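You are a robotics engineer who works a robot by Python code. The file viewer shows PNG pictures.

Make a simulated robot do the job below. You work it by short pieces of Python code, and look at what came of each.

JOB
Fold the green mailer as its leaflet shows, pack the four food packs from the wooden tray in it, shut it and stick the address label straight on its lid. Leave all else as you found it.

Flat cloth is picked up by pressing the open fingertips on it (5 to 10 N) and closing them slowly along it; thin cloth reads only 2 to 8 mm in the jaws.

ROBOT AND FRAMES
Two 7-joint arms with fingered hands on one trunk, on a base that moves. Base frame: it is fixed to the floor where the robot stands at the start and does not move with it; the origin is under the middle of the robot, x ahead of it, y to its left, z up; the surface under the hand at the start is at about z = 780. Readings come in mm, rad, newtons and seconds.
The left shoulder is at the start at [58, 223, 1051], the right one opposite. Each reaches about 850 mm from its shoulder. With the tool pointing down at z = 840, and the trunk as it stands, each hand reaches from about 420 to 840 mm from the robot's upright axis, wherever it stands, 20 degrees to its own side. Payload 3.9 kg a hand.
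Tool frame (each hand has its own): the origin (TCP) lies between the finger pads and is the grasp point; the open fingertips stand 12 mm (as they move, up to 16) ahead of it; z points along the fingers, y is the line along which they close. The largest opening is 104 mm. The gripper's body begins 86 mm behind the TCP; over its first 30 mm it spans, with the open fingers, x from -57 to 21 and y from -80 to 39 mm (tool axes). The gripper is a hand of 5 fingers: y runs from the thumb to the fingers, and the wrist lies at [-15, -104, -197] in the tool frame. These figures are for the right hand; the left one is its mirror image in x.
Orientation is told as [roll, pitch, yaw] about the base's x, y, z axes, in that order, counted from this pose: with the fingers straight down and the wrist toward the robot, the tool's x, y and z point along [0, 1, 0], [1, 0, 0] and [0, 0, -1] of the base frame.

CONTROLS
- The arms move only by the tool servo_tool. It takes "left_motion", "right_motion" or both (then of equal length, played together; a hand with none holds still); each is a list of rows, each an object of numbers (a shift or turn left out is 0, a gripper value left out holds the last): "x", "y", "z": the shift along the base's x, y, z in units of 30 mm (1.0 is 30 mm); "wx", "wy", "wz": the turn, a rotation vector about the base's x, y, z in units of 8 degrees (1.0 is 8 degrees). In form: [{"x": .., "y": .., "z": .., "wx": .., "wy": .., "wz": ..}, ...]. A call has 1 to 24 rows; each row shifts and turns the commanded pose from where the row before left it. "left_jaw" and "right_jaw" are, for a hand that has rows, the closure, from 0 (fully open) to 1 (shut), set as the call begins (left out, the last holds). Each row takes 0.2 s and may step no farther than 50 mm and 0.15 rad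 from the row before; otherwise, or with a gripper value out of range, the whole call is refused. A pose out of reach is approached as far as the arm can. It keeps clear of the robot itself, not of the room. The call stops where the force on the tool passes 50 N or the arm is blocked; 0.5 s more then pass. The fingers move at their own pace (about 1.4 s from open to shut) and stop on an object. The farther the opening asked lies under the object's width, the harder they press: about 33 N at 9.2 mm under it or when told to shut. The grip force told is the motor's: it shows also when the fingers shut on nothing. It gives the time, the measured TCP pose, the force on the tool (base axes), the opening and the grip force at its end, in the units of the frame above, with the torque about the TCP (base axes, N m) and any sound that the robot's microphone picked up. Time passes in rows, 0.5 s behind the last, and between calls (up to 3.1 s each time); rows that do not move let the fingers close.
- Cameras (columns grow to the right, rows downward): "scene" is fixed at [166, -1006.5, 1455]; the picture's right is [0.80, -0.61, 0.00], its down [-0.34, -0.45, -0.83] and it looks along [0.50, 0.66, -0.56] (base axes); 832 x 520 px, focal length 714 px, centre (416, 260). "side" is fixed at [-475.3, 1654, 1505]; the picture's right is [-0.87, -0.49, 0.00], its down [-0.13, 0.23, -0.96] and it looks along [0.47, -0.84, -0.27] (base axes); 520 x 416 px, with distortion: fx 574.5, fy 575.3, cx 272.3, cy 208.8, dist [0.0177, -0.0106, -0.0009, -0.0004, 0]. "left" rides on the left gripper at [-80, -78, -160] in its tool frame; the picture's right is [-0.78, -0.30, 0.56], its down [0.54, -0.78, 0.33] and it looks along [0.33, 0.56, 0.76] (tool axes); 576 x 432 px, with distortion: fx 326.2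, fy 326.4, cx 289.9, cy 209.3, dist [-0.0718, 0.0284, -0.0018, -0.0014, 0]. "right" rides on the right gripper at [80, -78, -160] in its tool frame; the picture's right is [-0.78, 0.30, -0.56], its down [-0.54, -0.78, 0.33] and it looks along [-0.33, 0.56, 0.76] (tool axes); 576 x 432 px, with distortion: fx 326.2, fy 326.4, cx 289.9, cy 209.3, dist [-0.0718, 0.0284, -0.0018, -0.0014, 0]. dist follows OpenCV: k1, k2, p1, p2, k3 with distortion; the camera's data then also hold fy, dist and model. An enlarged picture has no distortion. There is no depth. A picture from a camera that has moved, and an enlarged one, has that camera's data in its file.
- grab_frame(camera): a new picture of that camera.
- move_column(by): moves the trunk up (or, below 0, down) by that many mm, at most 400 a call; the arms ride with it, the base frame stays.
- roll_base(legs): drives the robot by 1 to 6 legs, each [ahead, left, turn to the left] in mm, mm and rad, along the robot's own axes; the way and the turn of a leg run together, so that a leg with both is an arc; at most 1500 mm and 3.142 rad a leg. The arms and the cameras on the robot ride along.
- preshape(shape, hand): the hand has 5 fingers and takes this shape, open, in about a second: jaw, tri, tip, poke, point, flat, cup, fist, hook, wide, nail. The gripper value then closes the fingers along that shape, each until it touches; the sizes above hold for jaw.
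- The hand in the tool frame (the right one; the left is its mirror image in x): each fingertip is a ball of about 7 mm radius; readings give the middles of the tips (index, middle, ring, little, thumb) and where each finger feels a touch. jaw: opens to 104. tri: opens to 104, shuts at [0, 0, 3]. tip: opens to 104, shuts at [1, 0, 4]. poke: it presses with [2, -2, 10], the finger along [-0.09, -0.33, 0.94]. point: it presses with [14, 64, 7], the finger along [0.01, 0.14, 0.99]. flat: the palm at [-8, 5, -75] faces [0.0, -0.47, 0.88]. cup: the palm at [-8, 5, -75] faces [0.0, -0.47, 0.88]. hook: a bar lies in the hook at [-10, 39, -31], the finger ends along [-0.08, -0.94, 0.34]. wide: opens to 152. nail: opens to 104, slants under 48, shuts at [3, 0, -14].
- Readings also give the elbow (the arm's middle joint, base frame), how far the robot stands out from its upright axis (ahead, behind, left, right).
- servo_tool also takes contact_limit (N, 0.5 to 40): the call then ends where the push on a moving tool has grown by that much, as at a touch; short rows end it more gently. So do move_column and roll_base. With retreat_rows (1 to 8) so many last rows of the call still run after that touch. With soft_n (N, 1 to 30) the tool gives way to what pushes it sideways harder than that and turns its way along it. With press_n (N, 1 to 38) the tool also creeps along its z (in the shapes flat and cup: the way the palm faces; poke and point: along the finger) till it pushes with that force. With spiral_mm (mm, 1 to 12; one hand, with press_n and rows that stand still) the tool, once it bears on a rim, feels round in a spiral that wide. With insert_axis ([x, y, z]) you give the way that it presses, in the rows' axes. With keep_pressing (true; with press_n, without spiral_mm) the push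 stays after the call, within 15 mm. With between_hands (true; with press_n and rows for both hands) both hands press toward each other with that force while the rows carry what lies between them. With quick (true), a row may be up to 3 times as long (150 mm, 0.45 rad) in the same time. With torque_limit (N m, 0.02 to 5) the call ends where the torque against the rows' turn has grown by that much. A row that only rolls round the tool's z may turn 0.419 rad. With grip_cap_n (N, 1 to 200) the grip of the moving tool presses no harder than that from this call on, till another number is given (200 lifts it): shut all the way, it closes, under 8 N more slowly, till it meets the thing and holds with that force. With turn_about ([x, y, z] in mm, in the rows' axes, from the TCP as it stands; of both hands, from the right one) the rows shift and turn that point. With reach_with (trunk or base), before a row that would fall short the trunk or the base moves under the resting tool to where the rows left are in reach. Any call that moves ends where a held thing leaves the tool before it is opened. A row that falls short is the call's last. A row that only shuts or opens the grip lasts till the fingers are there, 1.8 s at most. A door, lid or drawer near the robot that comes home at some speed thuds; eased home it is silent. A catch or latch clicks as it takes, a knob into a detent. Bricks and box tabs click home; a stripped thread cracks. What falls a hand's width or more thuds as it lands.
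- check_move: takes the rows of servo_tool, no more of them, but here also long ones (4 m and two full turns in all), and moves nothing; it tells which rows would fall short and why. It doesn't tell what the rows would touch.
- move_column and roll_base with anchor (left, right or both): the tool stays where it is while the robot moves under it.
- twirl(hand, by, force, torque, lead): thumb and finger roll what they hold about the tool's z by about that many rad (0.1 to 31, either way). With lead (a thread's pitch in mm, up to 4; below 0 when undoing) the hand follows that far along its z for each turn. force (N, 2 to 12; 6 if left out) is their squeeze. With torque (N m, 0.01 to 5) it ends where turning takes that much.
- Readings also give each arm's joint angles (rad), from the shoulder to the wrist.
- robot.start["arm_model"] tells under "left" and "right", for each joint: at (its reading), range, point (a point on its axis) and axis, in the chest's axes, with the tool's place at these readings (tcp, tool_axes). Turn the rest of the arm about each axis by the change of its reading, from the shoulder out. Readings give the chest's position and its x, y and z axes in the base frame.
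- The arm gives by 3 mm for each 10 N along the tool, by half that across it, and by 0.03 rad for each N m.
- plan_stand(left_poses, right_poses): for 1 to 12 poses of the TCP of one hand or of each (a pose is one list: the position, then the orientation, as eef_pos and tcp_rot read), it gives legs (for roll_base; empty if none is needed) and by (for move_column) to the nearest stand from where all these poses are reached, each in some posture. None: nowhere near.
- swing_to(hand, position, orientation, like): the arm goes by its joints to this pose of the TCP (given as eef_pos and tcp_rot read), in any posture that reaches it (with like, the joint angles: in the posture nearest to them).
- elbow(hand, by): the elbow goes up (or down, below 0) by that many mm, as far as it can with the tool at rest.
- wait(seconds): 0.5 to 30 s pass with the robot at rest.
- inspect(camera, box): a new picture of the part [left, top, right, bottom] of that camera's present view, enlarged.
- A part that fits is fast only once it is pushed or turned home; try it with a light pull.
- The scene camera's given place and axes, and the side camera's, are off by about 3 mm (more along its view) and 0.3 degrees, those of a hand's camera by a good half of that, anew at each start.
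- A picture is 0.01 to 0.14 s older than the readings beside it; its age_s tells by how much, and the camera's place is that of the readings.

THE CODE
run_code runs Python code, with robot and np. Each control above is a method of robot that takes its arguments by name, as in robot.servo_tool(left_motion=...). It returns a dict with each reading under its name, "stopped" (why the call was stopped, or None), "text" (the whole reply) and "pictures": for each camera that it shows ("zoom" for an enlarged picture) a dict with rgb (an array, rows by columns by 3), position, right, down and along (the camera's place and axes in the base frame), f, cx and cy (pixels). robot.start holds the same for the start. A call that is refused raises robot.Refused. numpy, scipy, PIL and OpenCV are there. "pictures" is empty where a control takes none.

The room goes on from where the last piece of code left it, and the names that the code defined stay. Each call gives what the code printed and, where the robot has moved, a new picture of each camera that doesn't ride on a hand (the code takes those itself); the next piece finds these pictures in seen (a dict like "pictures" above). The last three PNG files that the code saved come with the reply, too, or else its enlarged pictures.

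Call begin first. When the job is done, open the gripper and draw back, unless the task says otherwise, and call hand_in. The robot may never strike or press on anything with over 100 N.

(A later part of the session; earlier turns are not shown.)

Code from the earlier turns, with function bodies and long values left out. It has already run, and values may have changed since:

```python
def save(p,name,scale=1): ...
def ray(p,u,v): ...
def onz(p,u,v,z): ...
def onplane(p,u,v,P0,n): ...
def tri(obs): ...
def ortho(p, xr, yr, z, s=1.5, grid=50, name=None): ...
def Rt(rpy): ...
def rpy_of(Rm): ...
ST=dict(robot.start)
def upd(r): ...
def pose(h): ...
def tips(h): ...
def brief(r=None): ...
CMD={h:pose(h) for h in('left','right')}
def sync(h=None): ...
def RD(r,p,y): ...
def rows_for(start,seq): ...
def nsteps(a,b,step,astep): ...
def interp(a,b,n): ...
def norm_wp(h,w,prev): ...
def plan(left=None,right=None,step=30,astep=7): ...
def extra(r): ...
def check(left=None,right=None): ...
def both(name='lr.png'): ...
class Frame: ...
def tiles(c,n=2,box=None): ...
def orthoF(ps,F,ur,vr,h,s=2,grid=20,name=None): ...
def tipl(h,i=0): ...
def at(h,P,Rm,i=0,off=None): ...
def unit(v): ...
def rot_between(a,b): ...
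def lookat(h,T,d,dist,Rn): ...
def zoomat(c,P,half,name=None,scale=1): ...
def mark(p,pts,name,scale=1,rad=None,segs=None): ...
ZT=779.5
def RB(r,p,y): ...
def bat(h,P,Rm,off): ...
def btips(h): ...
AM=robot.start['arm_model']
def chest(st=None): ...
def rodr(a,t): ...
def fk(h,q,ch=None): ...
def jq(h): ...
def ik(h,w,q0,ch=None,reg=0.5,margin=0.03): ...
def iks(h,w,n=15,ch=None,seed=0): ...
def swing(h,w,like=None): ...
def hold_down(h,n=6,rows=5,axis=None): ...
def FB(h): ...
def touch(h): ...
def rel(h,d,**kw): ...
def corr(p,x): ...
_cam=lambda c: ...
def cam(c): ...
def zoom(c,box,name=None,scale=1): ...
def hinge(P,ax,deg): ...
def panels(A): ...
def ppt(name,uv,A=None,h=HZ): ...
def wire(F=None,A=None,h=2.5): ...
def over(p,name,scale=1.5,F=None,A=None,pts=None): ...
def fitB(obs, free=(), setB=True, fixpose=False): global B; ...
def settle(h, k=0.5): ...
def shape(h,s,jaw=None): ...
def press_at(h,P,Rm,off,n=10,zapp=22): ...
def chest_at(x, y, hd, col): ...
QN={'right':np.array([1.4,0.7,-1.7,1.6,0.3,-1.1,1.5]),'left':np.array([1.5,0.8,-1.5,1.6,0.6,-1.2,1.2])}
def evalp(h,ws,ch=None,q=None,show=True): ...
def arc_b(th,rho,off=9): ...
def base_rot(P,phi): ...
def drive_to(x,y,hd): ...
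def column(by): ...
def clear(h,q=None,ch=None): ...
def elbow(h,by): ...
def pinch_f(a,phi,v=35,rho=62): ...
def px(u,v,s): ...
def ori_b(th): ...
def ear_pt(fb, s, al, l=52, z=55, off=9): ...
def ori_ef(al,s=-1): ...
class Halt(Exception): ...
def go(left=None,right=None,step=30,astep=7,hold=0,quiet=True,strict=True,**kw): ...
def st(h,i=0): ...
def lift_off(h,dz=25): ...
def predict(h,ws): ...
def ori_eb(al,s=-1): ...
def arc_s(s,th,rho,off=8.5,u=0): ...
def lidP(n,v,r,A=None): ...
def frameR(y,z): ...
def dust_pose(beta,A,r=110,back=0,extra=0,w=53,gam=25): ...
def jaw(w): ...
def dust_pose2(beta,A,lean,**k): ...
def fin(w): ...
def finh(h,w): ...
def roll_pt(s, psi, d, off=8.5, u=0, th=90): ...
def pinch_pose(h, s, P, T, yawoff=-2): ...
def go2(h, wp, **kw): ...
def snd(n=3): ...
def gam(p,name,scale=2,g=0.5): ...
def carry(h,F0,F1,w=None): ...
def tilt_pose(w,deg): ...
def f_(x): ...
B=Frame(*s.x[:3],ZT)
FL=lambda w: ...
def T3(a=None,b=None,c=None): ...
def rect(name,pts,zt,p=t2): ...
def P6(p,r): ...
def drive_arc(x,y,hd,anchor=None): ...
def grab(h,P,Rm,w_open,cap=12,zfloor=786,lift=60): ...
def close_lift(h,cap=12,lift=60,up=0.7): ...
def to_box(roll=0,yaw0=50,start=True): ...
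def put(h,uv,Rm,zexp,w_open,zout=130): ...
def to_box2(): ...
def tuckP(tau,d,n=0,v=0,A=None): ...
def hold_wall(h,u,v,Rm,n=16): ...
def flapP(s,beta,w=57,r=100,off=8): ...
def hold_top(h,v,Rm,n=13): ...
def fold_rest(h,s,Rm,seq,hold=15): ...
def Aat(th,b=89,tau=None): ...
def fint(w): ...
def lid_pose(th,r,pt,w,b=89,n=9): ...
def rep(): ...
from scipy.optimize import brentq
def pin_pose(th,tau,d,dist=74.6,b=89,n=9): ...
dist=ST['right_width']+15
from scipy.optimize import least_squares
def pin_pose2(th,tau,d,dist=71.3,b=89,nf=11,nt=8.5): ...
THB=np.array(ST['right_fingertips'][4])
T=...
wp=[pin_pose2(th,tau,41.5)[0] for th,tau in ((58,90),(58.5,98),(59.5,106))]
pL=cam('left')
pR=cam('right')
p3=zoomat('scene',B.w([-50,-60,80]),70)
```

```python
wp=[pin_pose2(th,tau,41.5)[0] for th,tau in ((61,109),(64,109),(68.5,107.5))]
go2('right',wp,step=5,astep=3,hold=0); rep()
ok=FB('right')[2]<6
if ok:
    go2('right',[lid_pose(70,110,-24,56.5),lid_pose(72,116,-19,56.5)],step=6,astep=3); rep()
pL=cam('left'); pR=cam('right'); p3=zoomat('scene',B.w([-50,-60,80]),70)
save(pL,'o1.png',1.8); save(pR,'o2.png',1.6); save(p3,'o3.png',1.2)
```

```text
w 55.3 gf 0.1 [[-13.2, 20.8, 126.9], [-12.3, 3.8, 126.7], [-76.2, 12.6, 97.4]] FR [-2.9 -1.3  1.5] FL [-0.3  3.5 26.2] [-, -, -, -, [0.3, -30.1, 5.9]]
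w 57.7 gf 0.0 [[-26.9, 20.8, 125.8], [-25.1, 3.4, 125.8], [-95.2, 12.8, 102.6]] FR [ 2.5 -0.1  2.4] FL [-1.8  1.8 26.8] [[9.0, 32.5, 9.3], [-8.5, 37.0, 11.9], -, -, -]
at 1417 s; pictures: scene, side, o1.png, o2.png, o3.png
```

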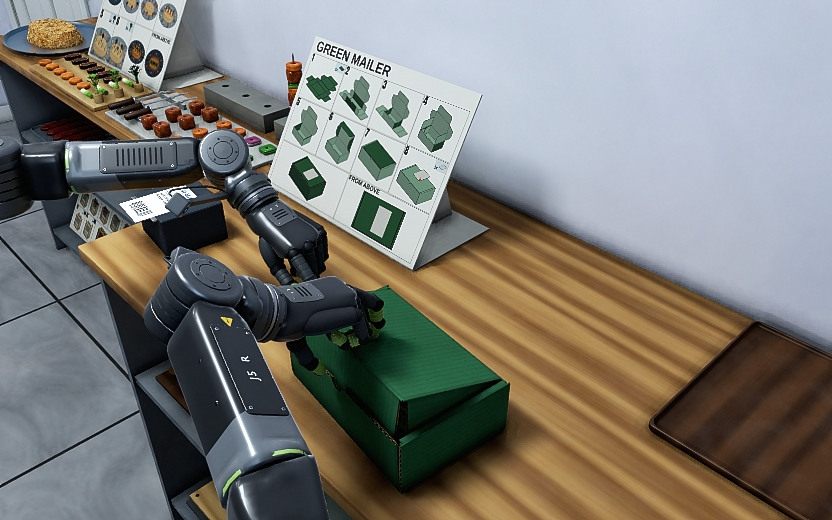

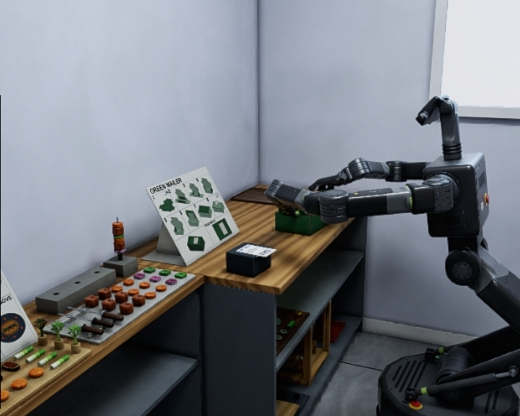

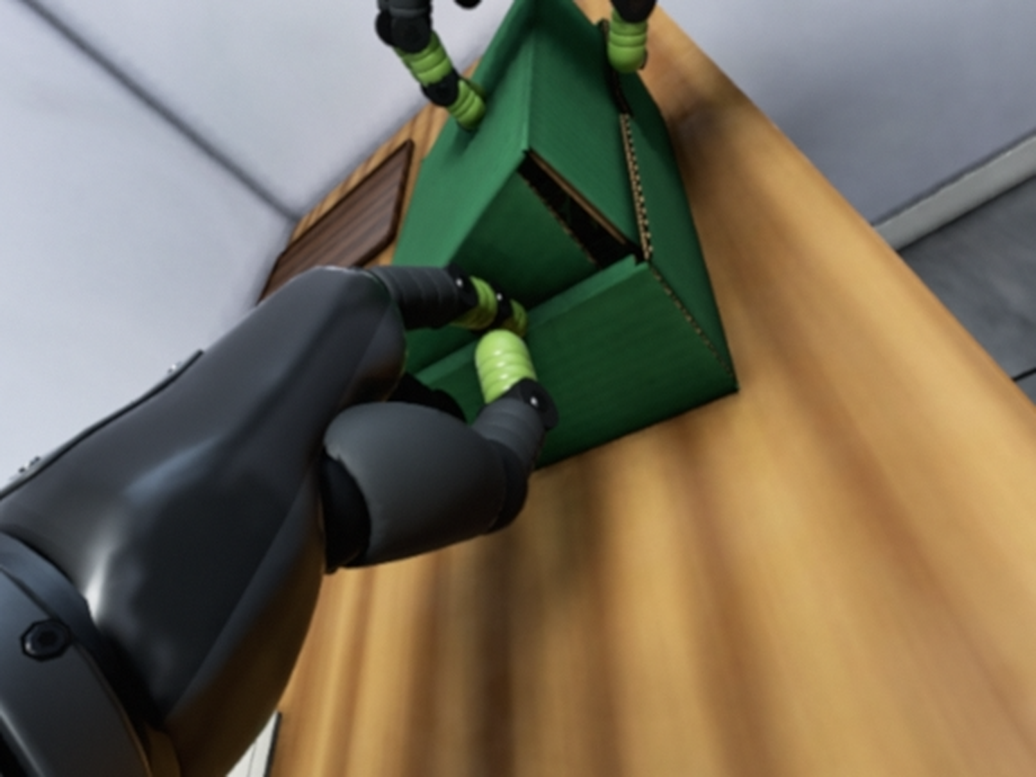

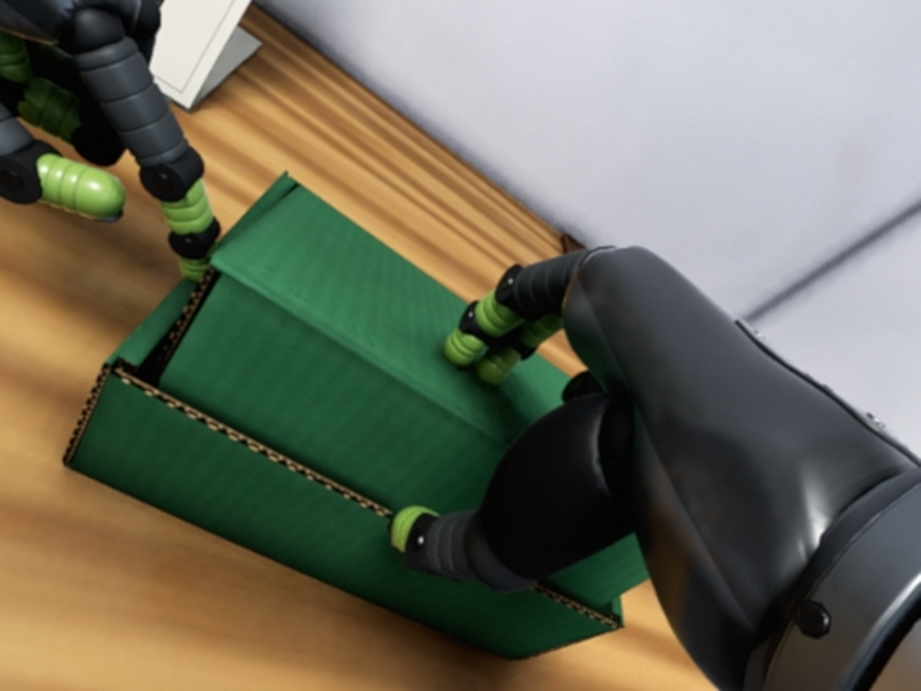

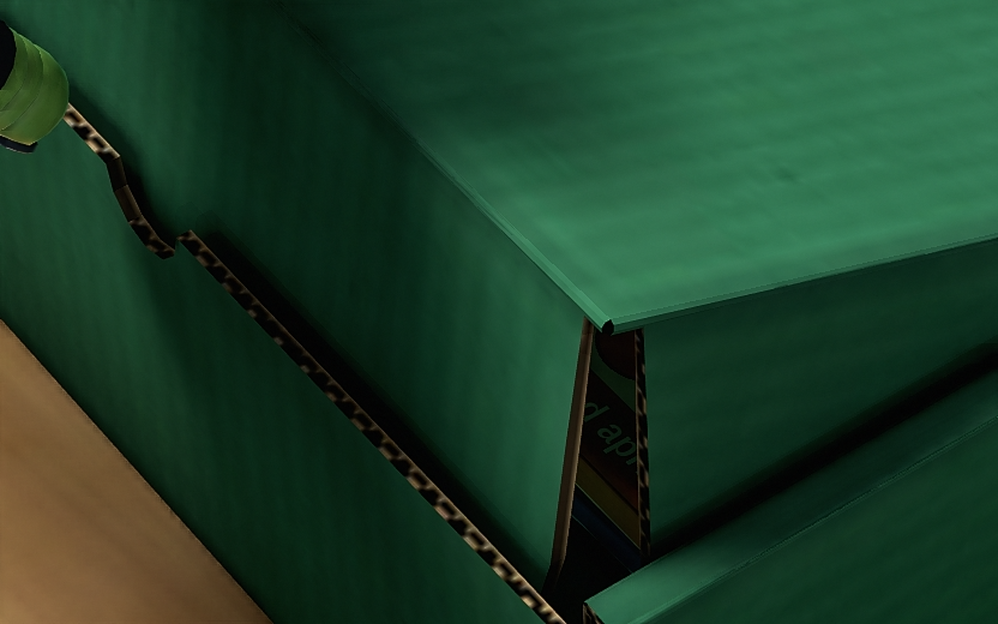

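```python
go2('right',[lid_pose(76,120,-15,56.5),lid_pose(81,123,-10,56.5)],step=4,astep=2,contact_limit=10); rep()
# left finger off, a little outward and up
import io,contextlib
with contextlib.redirect_stdout(io.StringIO()):
    go(left=(CMD['left'][0]+[0,4,12],CMD['left'][1]),hold=1,step=6,strict=False)
sync('left')
go(left=(CMD['left'][0]+[0,25,25],CMD['left'][1]),step=15,strict=False); rep()
go2('right',[lid_pose(86,124,-7,56.5),lid_pose(90,124,-5,56.5)],step=3,astep=2,contact_limit=8); rep()
pL=cam('left'); pR=cam('right'); p3=zoomat('scene',B.w([0,-40,70]),110)
save(pL,'o1.png',1.8); save(pR,'o2.png',1.6); save(p3,'o3.png',1.2)
```

```text
w 55.6 gf 0.1 [[-43.7, 21.5, 107.7], [-42.2, 3.8, 107.7], [-112.4, 13.4, 96.0]] FR [ 1.3 -0.3  1.9] FL [-1.4  0.8 28.9] [-, [-10.0, 33.3, 11.7], -, -, -]
!! off left 12.8 2.4
w 55.8 gf 0.0 [[-40.5, 21.2, 106.7], [-39.8, 4.7, 107.1], [-109.3, 13.2, 95.4]] FR [ 0.   0.  -0.4] FL [-0.2  0.1 -0.5] [-, [-11.9, 34.6, 11.9], -, -, -]
w 55.8 gf 0.0 [[-44.5, 20.4, 87.1], [-43.1, 2.9, 87.3], [-114.0, 12.7, 81.3]] FR [0.4 1.  1.1] FL [-0.3 -0.3  0. ] [-, [-10.5, 34.4, 12.0], -, -, -]
at 1424 s; pictures: scene, side, o1.png, o2.png, o3.png
```

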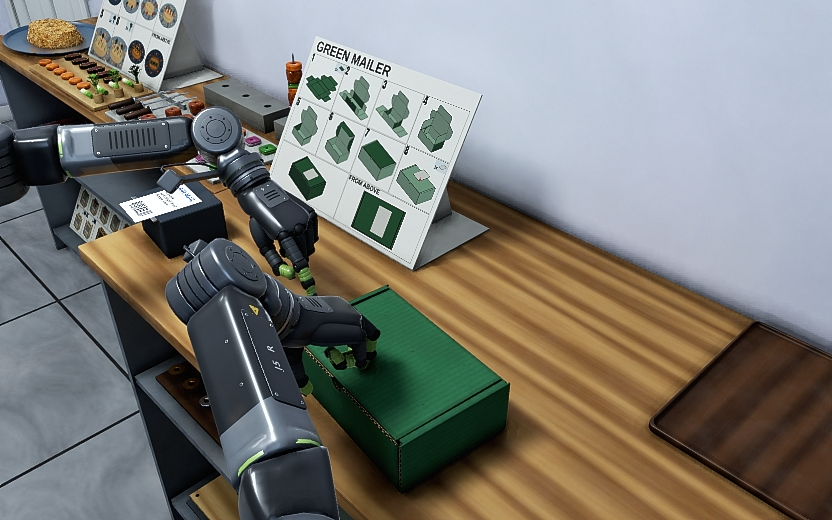

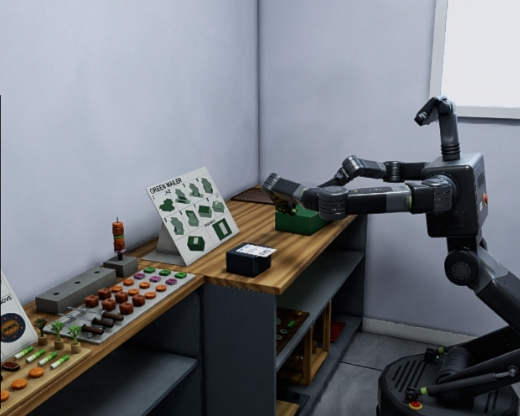

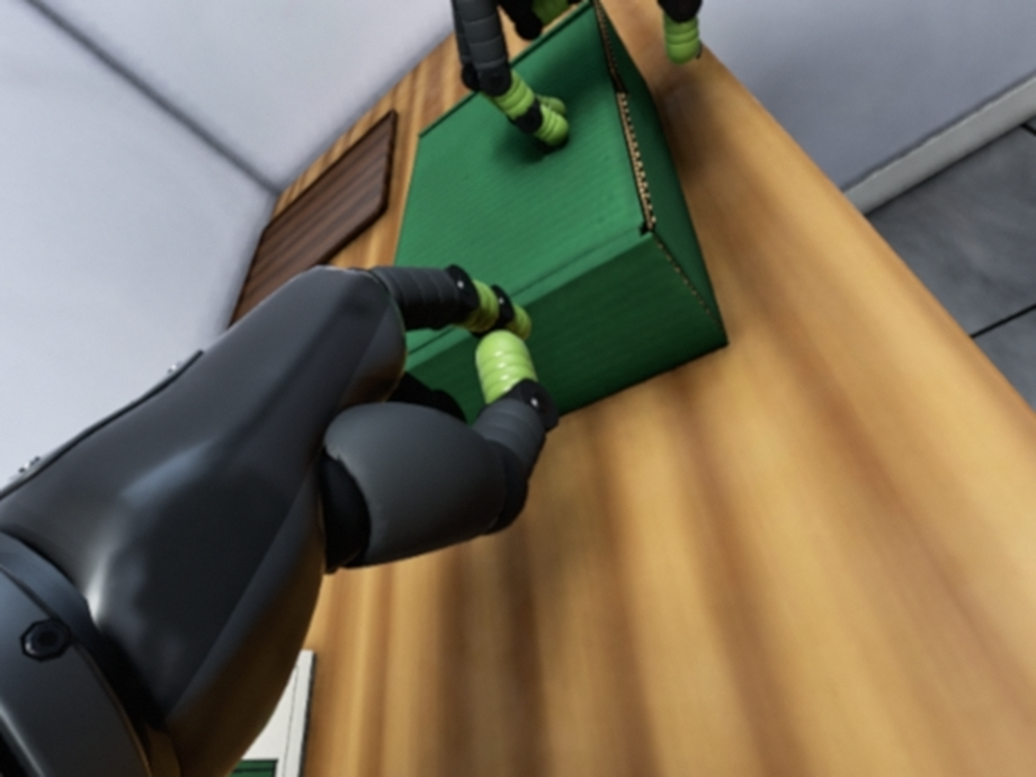

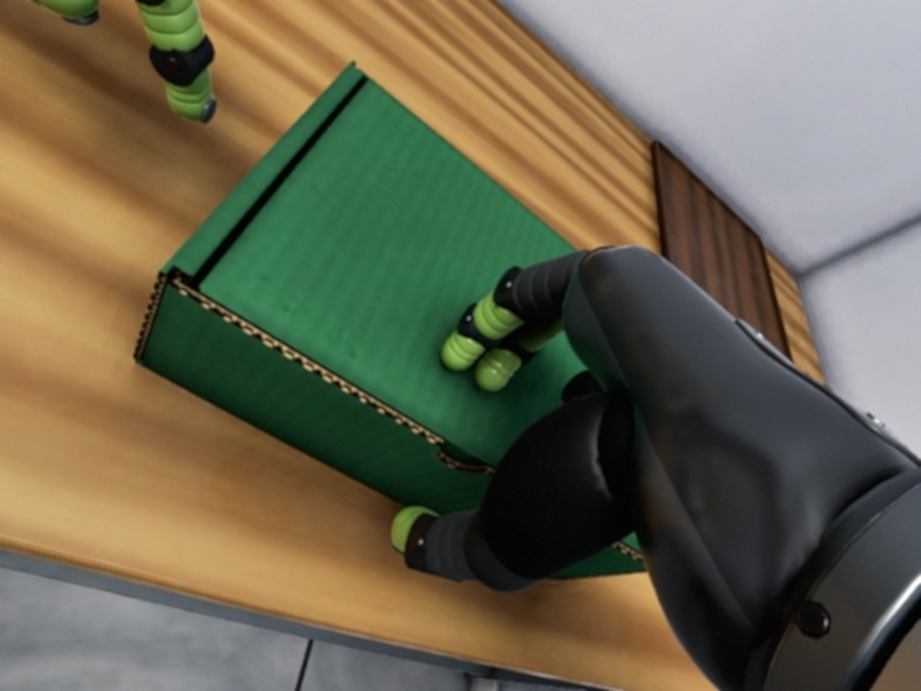

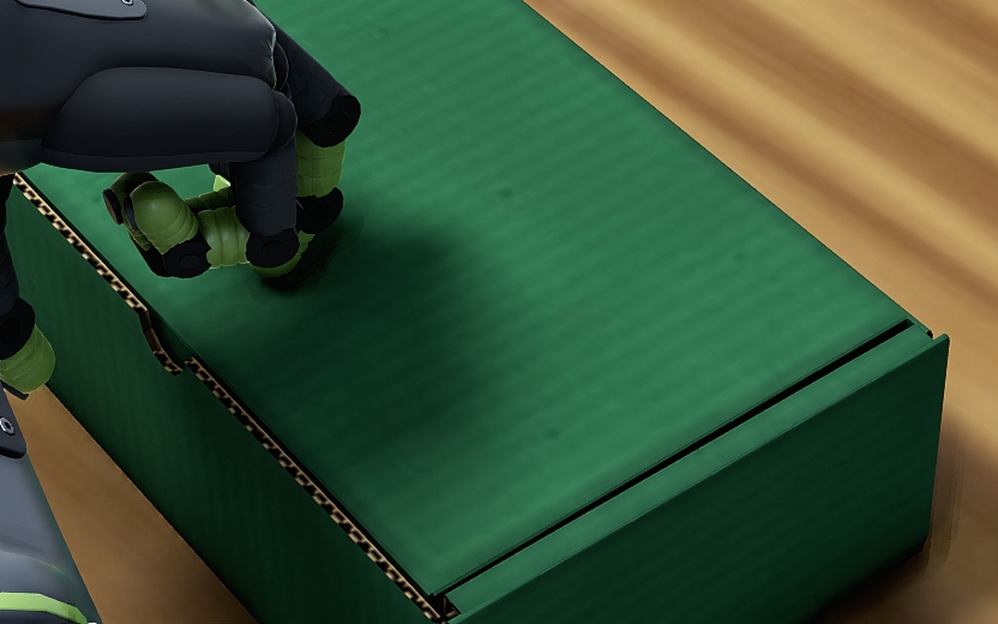

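```python
r=go2('right',(CMD['right'][0]+[0,0,-5],CMD['right'][1]),step=1,contact_limit=3); rep(); print(r['stopped'], [l for l in r['text'].split('\n') if 'sound' in l.lower() or 'heard' in l.lower()])
r=upd(robot.wait(seconds=15)); print(r.get('right_mean force'))
go2('right',(CMD['right'][0]+[0,0,20],CMD['right'][1]),step=4); rep()
go2('right',(CMD['right'][0]+[-10,0,50],CMD['right'][1]),step=15); rep()
r=upd(robot.wait(seconds=3))
pL=cam('left'); pR=cam('right'); p3=zoomat('scene',B.w([0,-40,70]),110)
save(pL,'o1.png',1.8); save(pR,'o2.png',1.6); save(p3,'o3.png',1.2)
```

```text
STOP stopped in row 5 (right hand): the force on the tool changed by as much as was asked; the 
w 55.8 gf 0.0 [[-43.9, 21.8, 86.5], [-45.4, 3.8, 86.6], [-114.7, 13.5, 80.5]] FR [-0.4  0.3  0.8] FL [-0.7 -0.2  0.2] [-, [-10.7, 34.5, 11.8], -, -, -]
stopped in row 5 (right hand): the force on the tool changed by as much as was asked; the commanded pose now lies on the row's line, as far along as the tool got []
[-0.27, -0.03, 1.63]
w 56.4 gf 0.1 [[-43.3, 20.5, 104.3], [-44.3, 2.3, 104.6], [-114.0, 12.1, 98.6]] FR [ 0.2 -0.2  0.2] FL [ 0.4  1.3 -0.8] 
w 56.4 gf 0.0 [[-55.2, 21.7, 153.8], [-56.2, 3.5, 154.2], [-126.0, 13.2, 148.5]] FR [0.3 0.3 0.7] FL [-0.8  1.1 -0.5]
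at 1446 s; pictures: scene, side, o1.png, o2.png, o3.png
```

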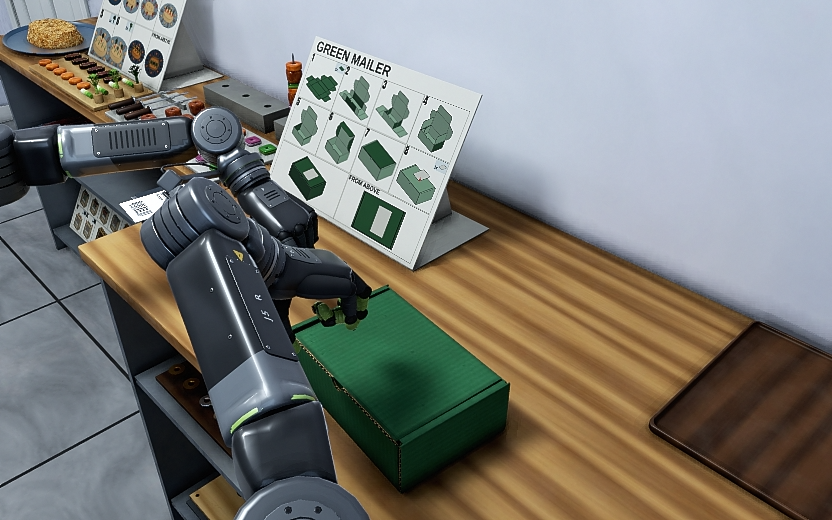

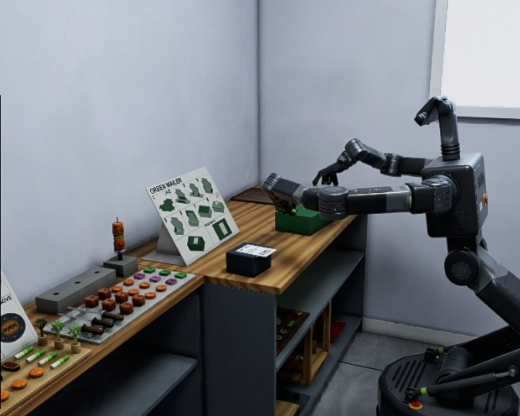

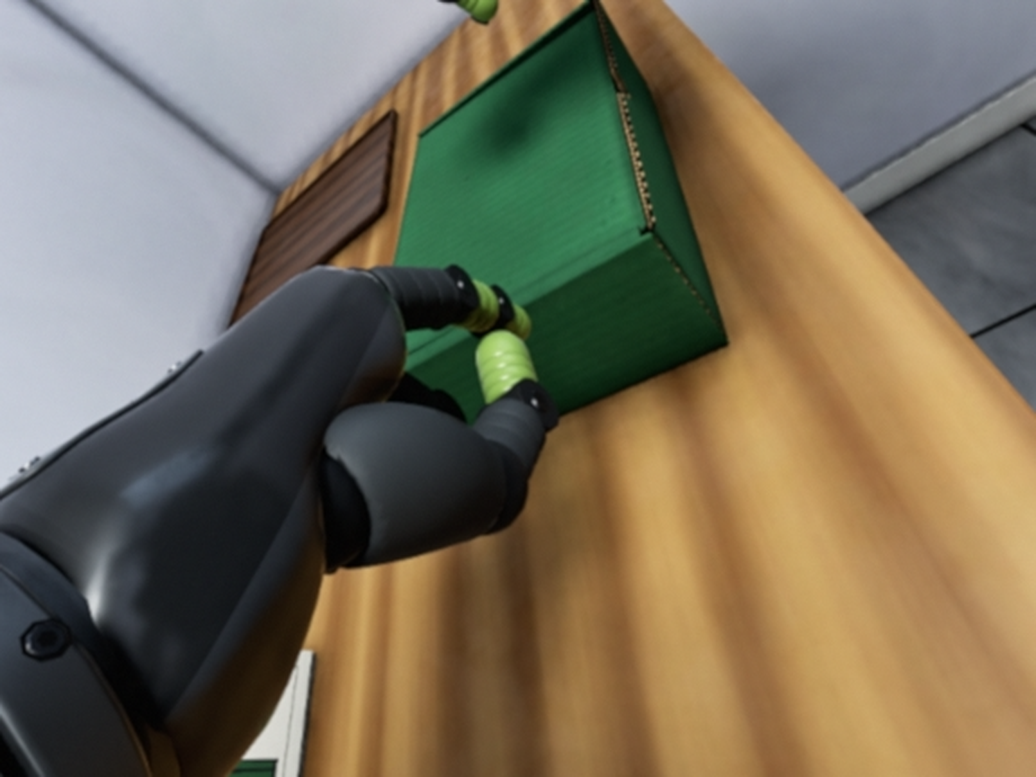

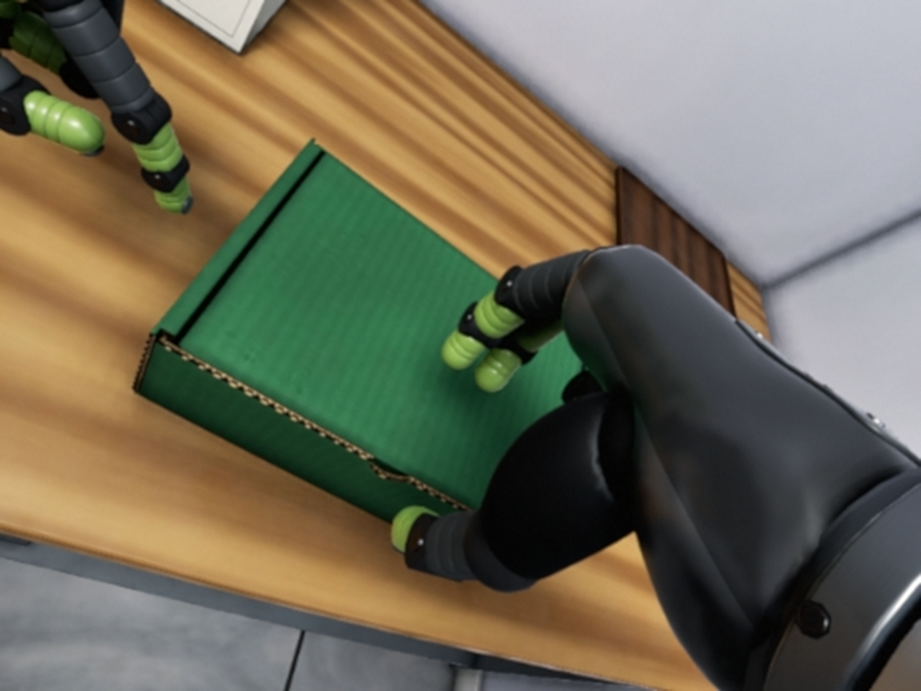

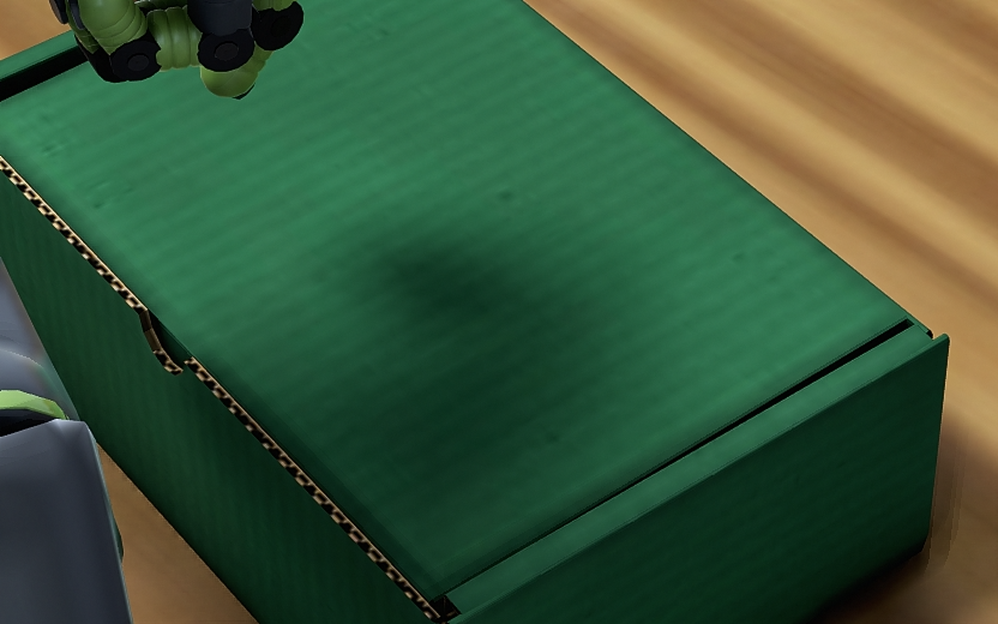

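```python
zoom('scene',[340,140,460,265],'z1.png',1.4)
zoom('scene',[105,170,245,257],'z2.png',1.3)
zoom('side',[215,228,290,288],'z3.png',2)
```

```text
at 1446 s; pictures: z1.png, z2.png, z3.png
```

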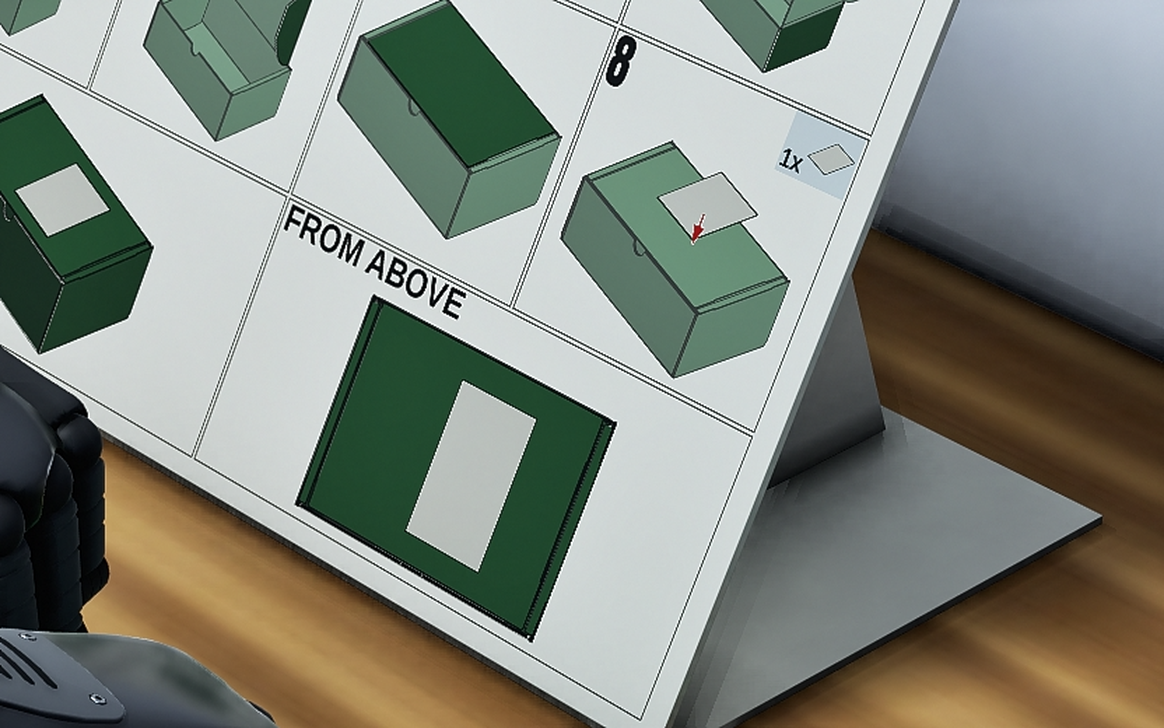

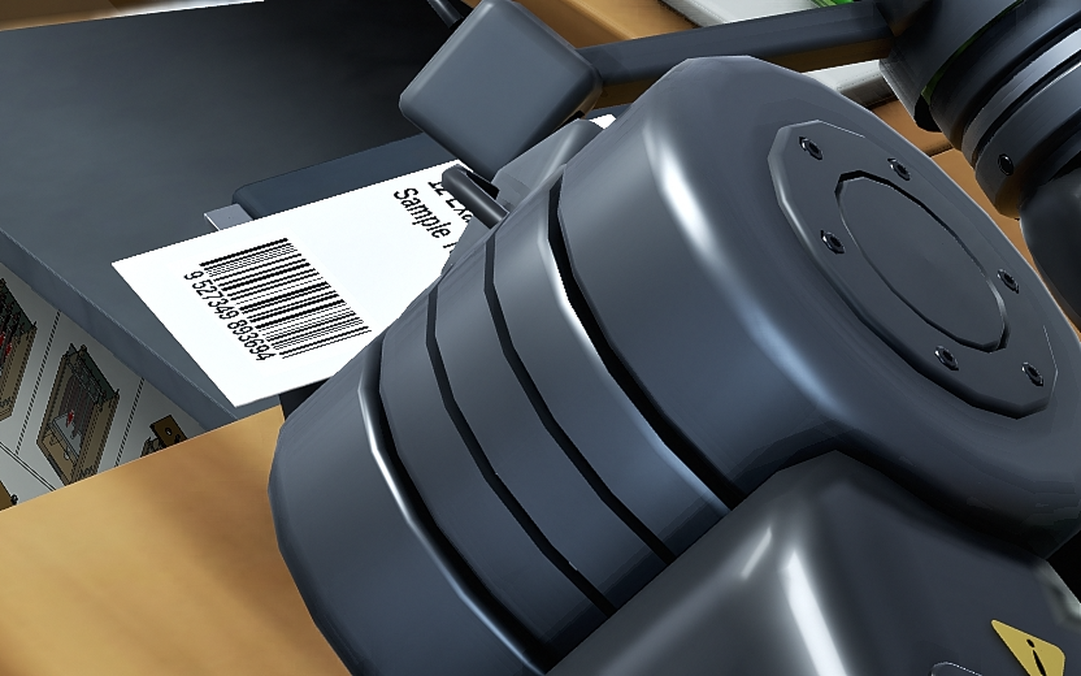

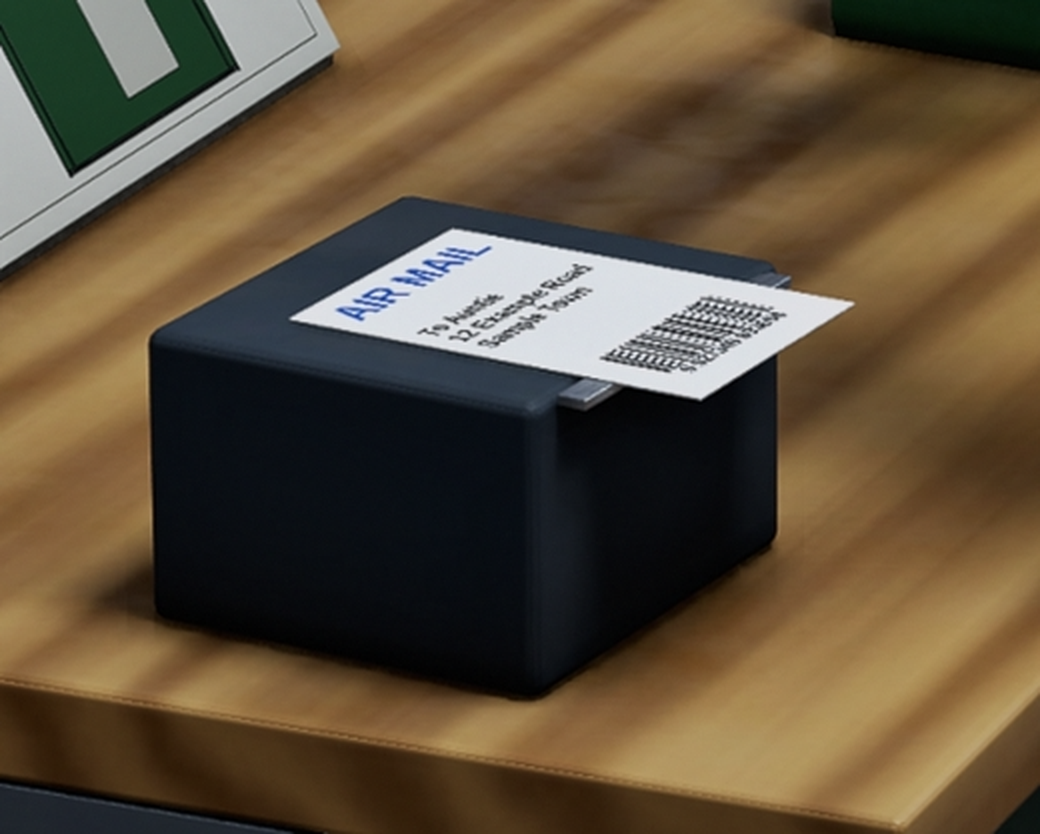

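```python
import cv2
src=np.float32([[373,295],[616,424],[532,640],[296,503]]); dst=np.float32([[81,125],[81,-125],[-81,-125],[-81,125]])
Hm=cv2.getPerspectiveTransform(src,dst)
L=cv2.perspectiveTransform(np.float32([[[463,381],[537,419],[479,573],[405,530]]]),Hm)[0]; print(L.round(1),L.mean(0))
brief()
```

```text
[[ 56.9  17.2]
 [ 58.  -58.1]
 [-58.3 -59.1]
 [-57.9  18.6]] [ -0.3 -20.3]
L p=[ 523.7 -246.1  862.8] rpy=[  0.2 -12.  -78. ] F=[ 0.8 -0.4 -0.6] w=96.1 g=0.1 elb=[ 221.    6. 1037.]
R p=[ 457.1 -447.5  934.3] rpy=[ 0.1 -5.   0.1] F=[-0.4  0.8  0.1] w=56.4 g=0.0 elb=[ 270. -742. 1023.]
t=1446.4 stopped=None
at 1446 s; pictures: none, as the robot has not moved
```

```python
sync()
go(left=(CMD['left'][0]+[0,0,110],CMD['left'][1]),right=(CMD['right'][0]+[20,-120,10],CMD['right'][1]),step=25)
brief(); print(clear('left'),clear('right'))
pS=zoom('scene',[110,170,240,251],'z2.png',1.3)
pD=zoom('side',[220,228,285,280],'z3.png',2)
print(pS['rgb'].shape,pD['rgb'].shape)
```

```text
L p=[ 523.1 -245.8  972.8] rpy=[  0.2 -12.  -78. ] F=[ 0.2 -0.4 -0.9] w=96.1 g=0.0 elb=[ 226.    2. 1083.]
R p=[ 477.3 -569.   945.7] rpy=[ 0.1 -5.   0.1] F=[ 0.2  0.  -0.5] w=56.4 g=0.1 elb=[ 214. -832. 1022.]
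t=1448.6 stopped=None
{'label': 203, 'table': 259, 'leaflet': 308, 'wall': 940} {'label': 613, 'table': 937, 'leaflet': 558, 'wall': 250}
(520, 832, 3) (417, 520, 3)
at 1449 s; pictures: scene, side, z2.png, z3.png
```

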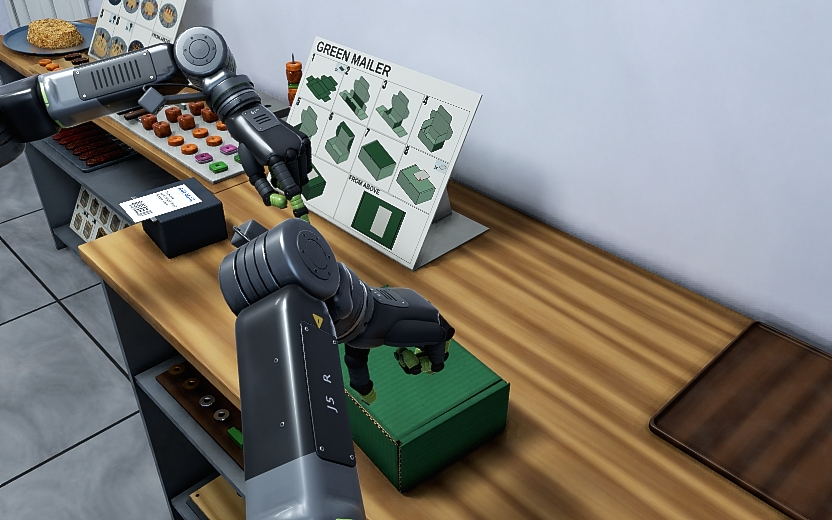

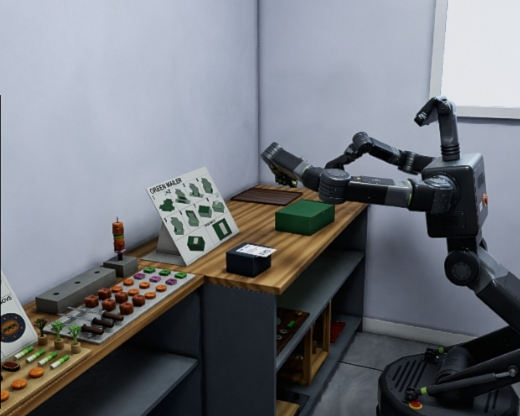

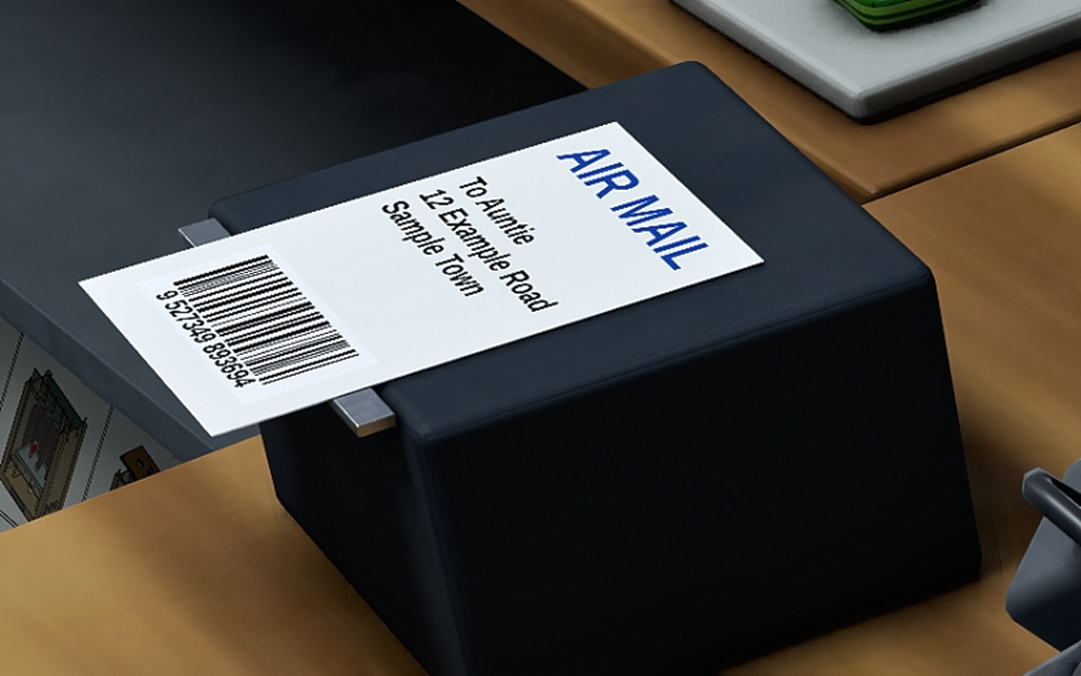

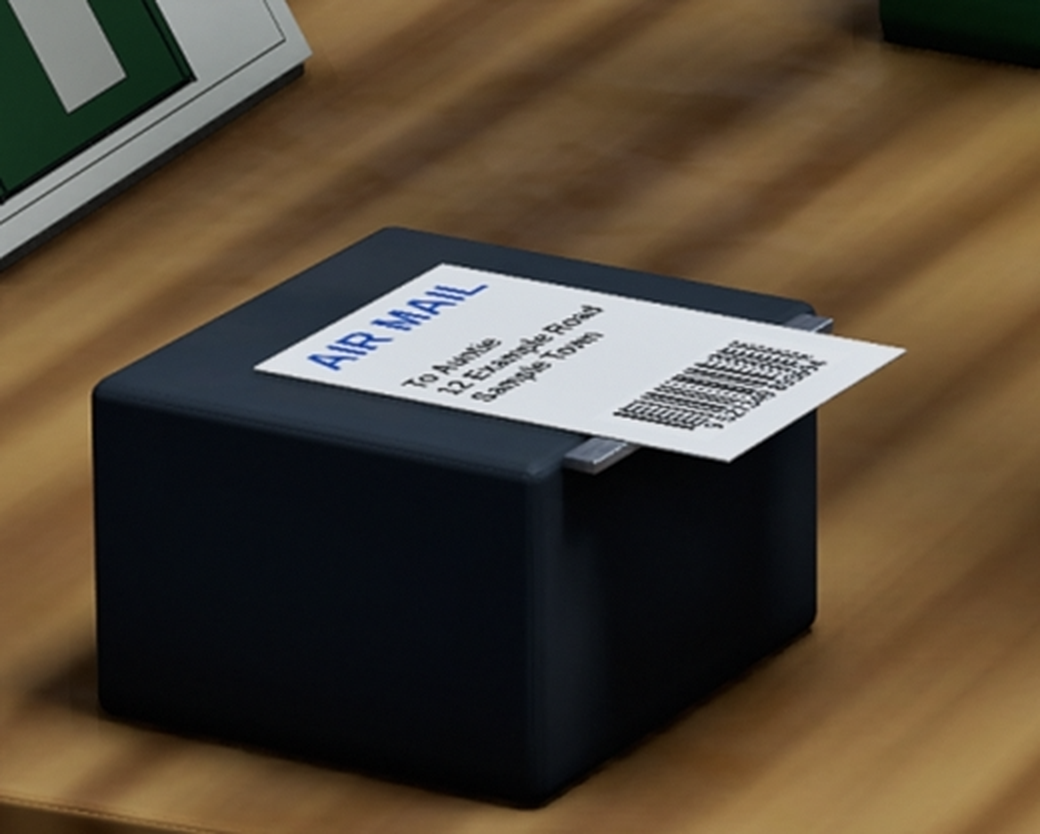

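```python
obs={'nearL':((78,282),(728,461)),'nearR':((213,436),(906,350)),'farR':((764,262),(442,264)),'farL':((616,122),(254,368)),'peelL':((178,229),(597,463)),'peelR':((360,427),(833,319))}
LC={}
for k,(a,b) in obs.items():
    X,e=tri([(pS,*px(*a,1.3)),(pD,*px(*b,2))]); LC[k]=X; print(k,X.round(1),np.round(e,1))
c=np.array([LC[k] for k in('nearL','nearR','farR','farL')]); print(c.mean(0))
ax=(c[2]+c[3]-c[0]-c[1])/2; wd=(c[0]+c[3]-c[1]-c[2])/2
print('len',np.linalg.norm(ax),'yaw',np.degrees(np.arctan2(ax[1],ax[0])),'width',np.linalg.norm(wd),np.degrees(np.arctan2(-wd[0],wd[1])))
for z in (850,853,856,859):
    q=np.array([onz(pS,*px(*obs[k][0],1.3),z) for k in('nearL','nearR','farR','farL')]); print(z,q[:,:2].round(1).tolist())
print(onz(pS,*px(983,572,1.3),ZT), onz(pS,*px(276,497,1.3),ZT))
```

```text
nearL [404.4 129.1 857.8] [2.1 2.1]
nearR [405.3  52.5 857.9] [2.1 2.1]
farR [519.   53.7 857.8] [2.5 2.5]
farL [518.4 129.7 857.7] [2.4 2.4]
peelL [428.5 140.8 856.7] [2.1 2.1]
peelR [429.7  40.5 856.9] [2.1 2.1]
[461.7  91.3 857.8]
len 113.84736574090275 yaw 0.4460928563275921 width 76.2839188134124 0.5684604262522032
850 [[405.3, 141.0], [406.3, 63.9], [520.8, 64.1], [520.3, 140.9]]
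853 [[404.2, 135.3], [405.1, 58.5], [519.0, 58.8], [518.5, 135.2]]
856 [[403.0, 129.6], [403.9, 53.2], [517.3, 53.5], [516.7, 129.5]]
859 [[401.8, 123.9], [402.7, 47.9], [515.5, 48.2], [515.0, 123.8]]
[545.   35.5 779.5] [436.4 155.6 779.5]
at 1449 s; pictures: none, as the robot has not moved
```

```python
print(QN, AM['left']['range'], jq('left').round(2))
def pk(x,z=857.5,pt=-86,y=91,yaw=0.5): return (np.array([x,y,z]),RD(0,pt,yaw))
W=[pk(350),pk(413),pk(400,900,-80)]
for (bx,by,hd,col) in ((-200,-130,0.05,0),(-250,-130,0.05,0),(-250,-130,0.05,-100),(-300,-130,0.05,-100),(-250,-50,0.05,-100),(-250,-200,0.05,-100),(-300,-130,0.05,-170)):
    print((bx,by,hd,col)); evalp('left',W,chest_at(bx,by,hd,col))
```

```text
{'right': array([ 1.4,  0.7, -1.7,  1.6,  0.3, -1.1,  1.5]), 'left': array([ 1.5,  0.8, -1.5,  1.6,  0.6, -1.2,  1.2])} [[-1.15192, 2.96706], [-0.40143, 2.56563], [-2.56563, 2.56563], [0.03491, 2.51327], [-2.86234, 2.86234], [-2.00713, 2.00713], [-3.00197, 3.00197]] [ 1.9  0.6 -1.4  1.   2.3 -1.3 -1. ]
(-200, -130, 0.05, 0)
   l err 0.0 marg 0.37 [1.29, 0.82, -1.98, 1.86, -1.24, -1.64, 2.21] elb [ 49. 334. 939.] wr [146. 104. 767.]
   l err 0.0 marg 0.47 [1.33, 0.73, -1.93, 1.65, -1.17, -1.53, 2.31] elb [ 72. 313. 939.] wr [209. 104. 767.]
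   l err 0.0 marg 0.57 [1.43, 0.84, -1.91, 1.89, -1.03, -1.44, 2.17] elb [ 58. 340. 972.] wr [188. 104. 831.]
(-250, -130, 0.05, 0)
   l err 0.0 marg 0.43 [1.34, 0.74, -1.98, 1.7, -1.16, -1.58, 2.3] elb [ 22. 316. 944.] wr [146. 104. 767.]
   l err 0.0 marg 0.54 [1.37, 0.63, -1.94, 1.46, -1.11, -1.47, 2.41] elb [ 45. 289. 943.] wr [209. 104. 767.]
   l err 0.0 marg 0.63 [1.48, 0.75, -1.93, 1.71, -0.97, -1.37, 2.26] elb [ 32. 319. 978.] wr [188. 104. 831.]
(-250, -130, 0.05, -100)
   l err 0.0 marg 0.47 [1.43, 0.93, -1.69, 2.04, -1.12, -1.39, 2.04] elb [  9. 359. 857.] wr [146. 104. 767.]
   l err 0.0 marg 0.7 [1.48, 0.83, -1.66, 1.82, -1.08, -1.29, 2.13] elb [ 37. 337. 857.] wr [209. 104. 767.]
   l err 0.0 marg 0.52 [1.59, 0.91, -1.62, 1.99, -0.85, -1.22, 1.97] elb [ 26. 355. 887.] wr [188. 104. 831.]
(-300, -130, 0.05, -100)
   l err 0.0 marg 0.65 [1.5, 0.85, -1.7, 1.86, -1.08, -1.33, 2.12] elb [-16. 342. 863.] wr [146. 104. 767.]
   l err 0.0 marg 0.77 [1.54, 0.73, -1.68, 1.61, -1.06, -1.23, 2.23] elb [ 13. 314. 863.] wr [209. 104. 767.]
   l err 0.0 marg 0.72 [1.64, 0.81, -1.66, 1.8, -0.83, -1.15, 2.06] elb [  1. 335. 894.] wr [188. 104. 831.]
(-250, -50, 0.05, -100)
   l err 0.0 marg 0.5 [1.46, 0.7, -1.72, 2.01, -1.07, -1.51, 1.87] elb [ 61. 386. 841.] wr [146. 104. 767.]
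   l err 0.0 marg 0.61 [1.5, 0.62, -1.69, 1.79, -1.02, -1.39, 1.99] elb [ 80. 367. 847.] wr [209. 104. 767.]
   l err 0.0 marg 0.55 [1.59, 0.68, -1.64, 1.96, -0.79, -1.36, 1.83] elb [ 77. 383. 876.] wr [188. 104. 831.]
(-250, -200, 0.05, -100)
   l err 0.0 marg 0.5 [1.44, 1.11, -1.68, 2.01, -1.18, -1.29, 2.22] elb [-36. 320. 877.] wr [146. 104. 767.]
   l err 0.0 marg 0.7 [1.48, 0.98, -1.66, 1.79, -1.15, -1.2, 2.3] elb [  1. 299. 871.] wr [209. 104. 767.]
   l err 0.0 marg 0.55 [1.59, 1.08, -1.63, 1.96, -0.92, -1.09, 2.13] elb [-18. 316. 899.] wr [188. 104. 831.]
(-300, -130, 0.05, -170)
   l err 0.0 marg 0.47 [1.55, 0.92, -1.47, 2.04, -0.95, -1.21, 1.92] elb [-16. 359. 795.] wr [146. 104. 767.]
   l err 0.0 marg 0.72 [1.59, 0.81, -1.46, 1.8, -0.96, -1.1, 2.01] elb [ 14. 335. 795.] wr [209. 104. 767.]
   l err 0.0 marg 0.58 [1.72, 0.87, -1.44, 1.93, -0.67, -1.07, 1.82] elb [  8. 348. 827.] wr [188. 104. 831.]
at 1449 s; pictures: none, as the robot has not moved
```

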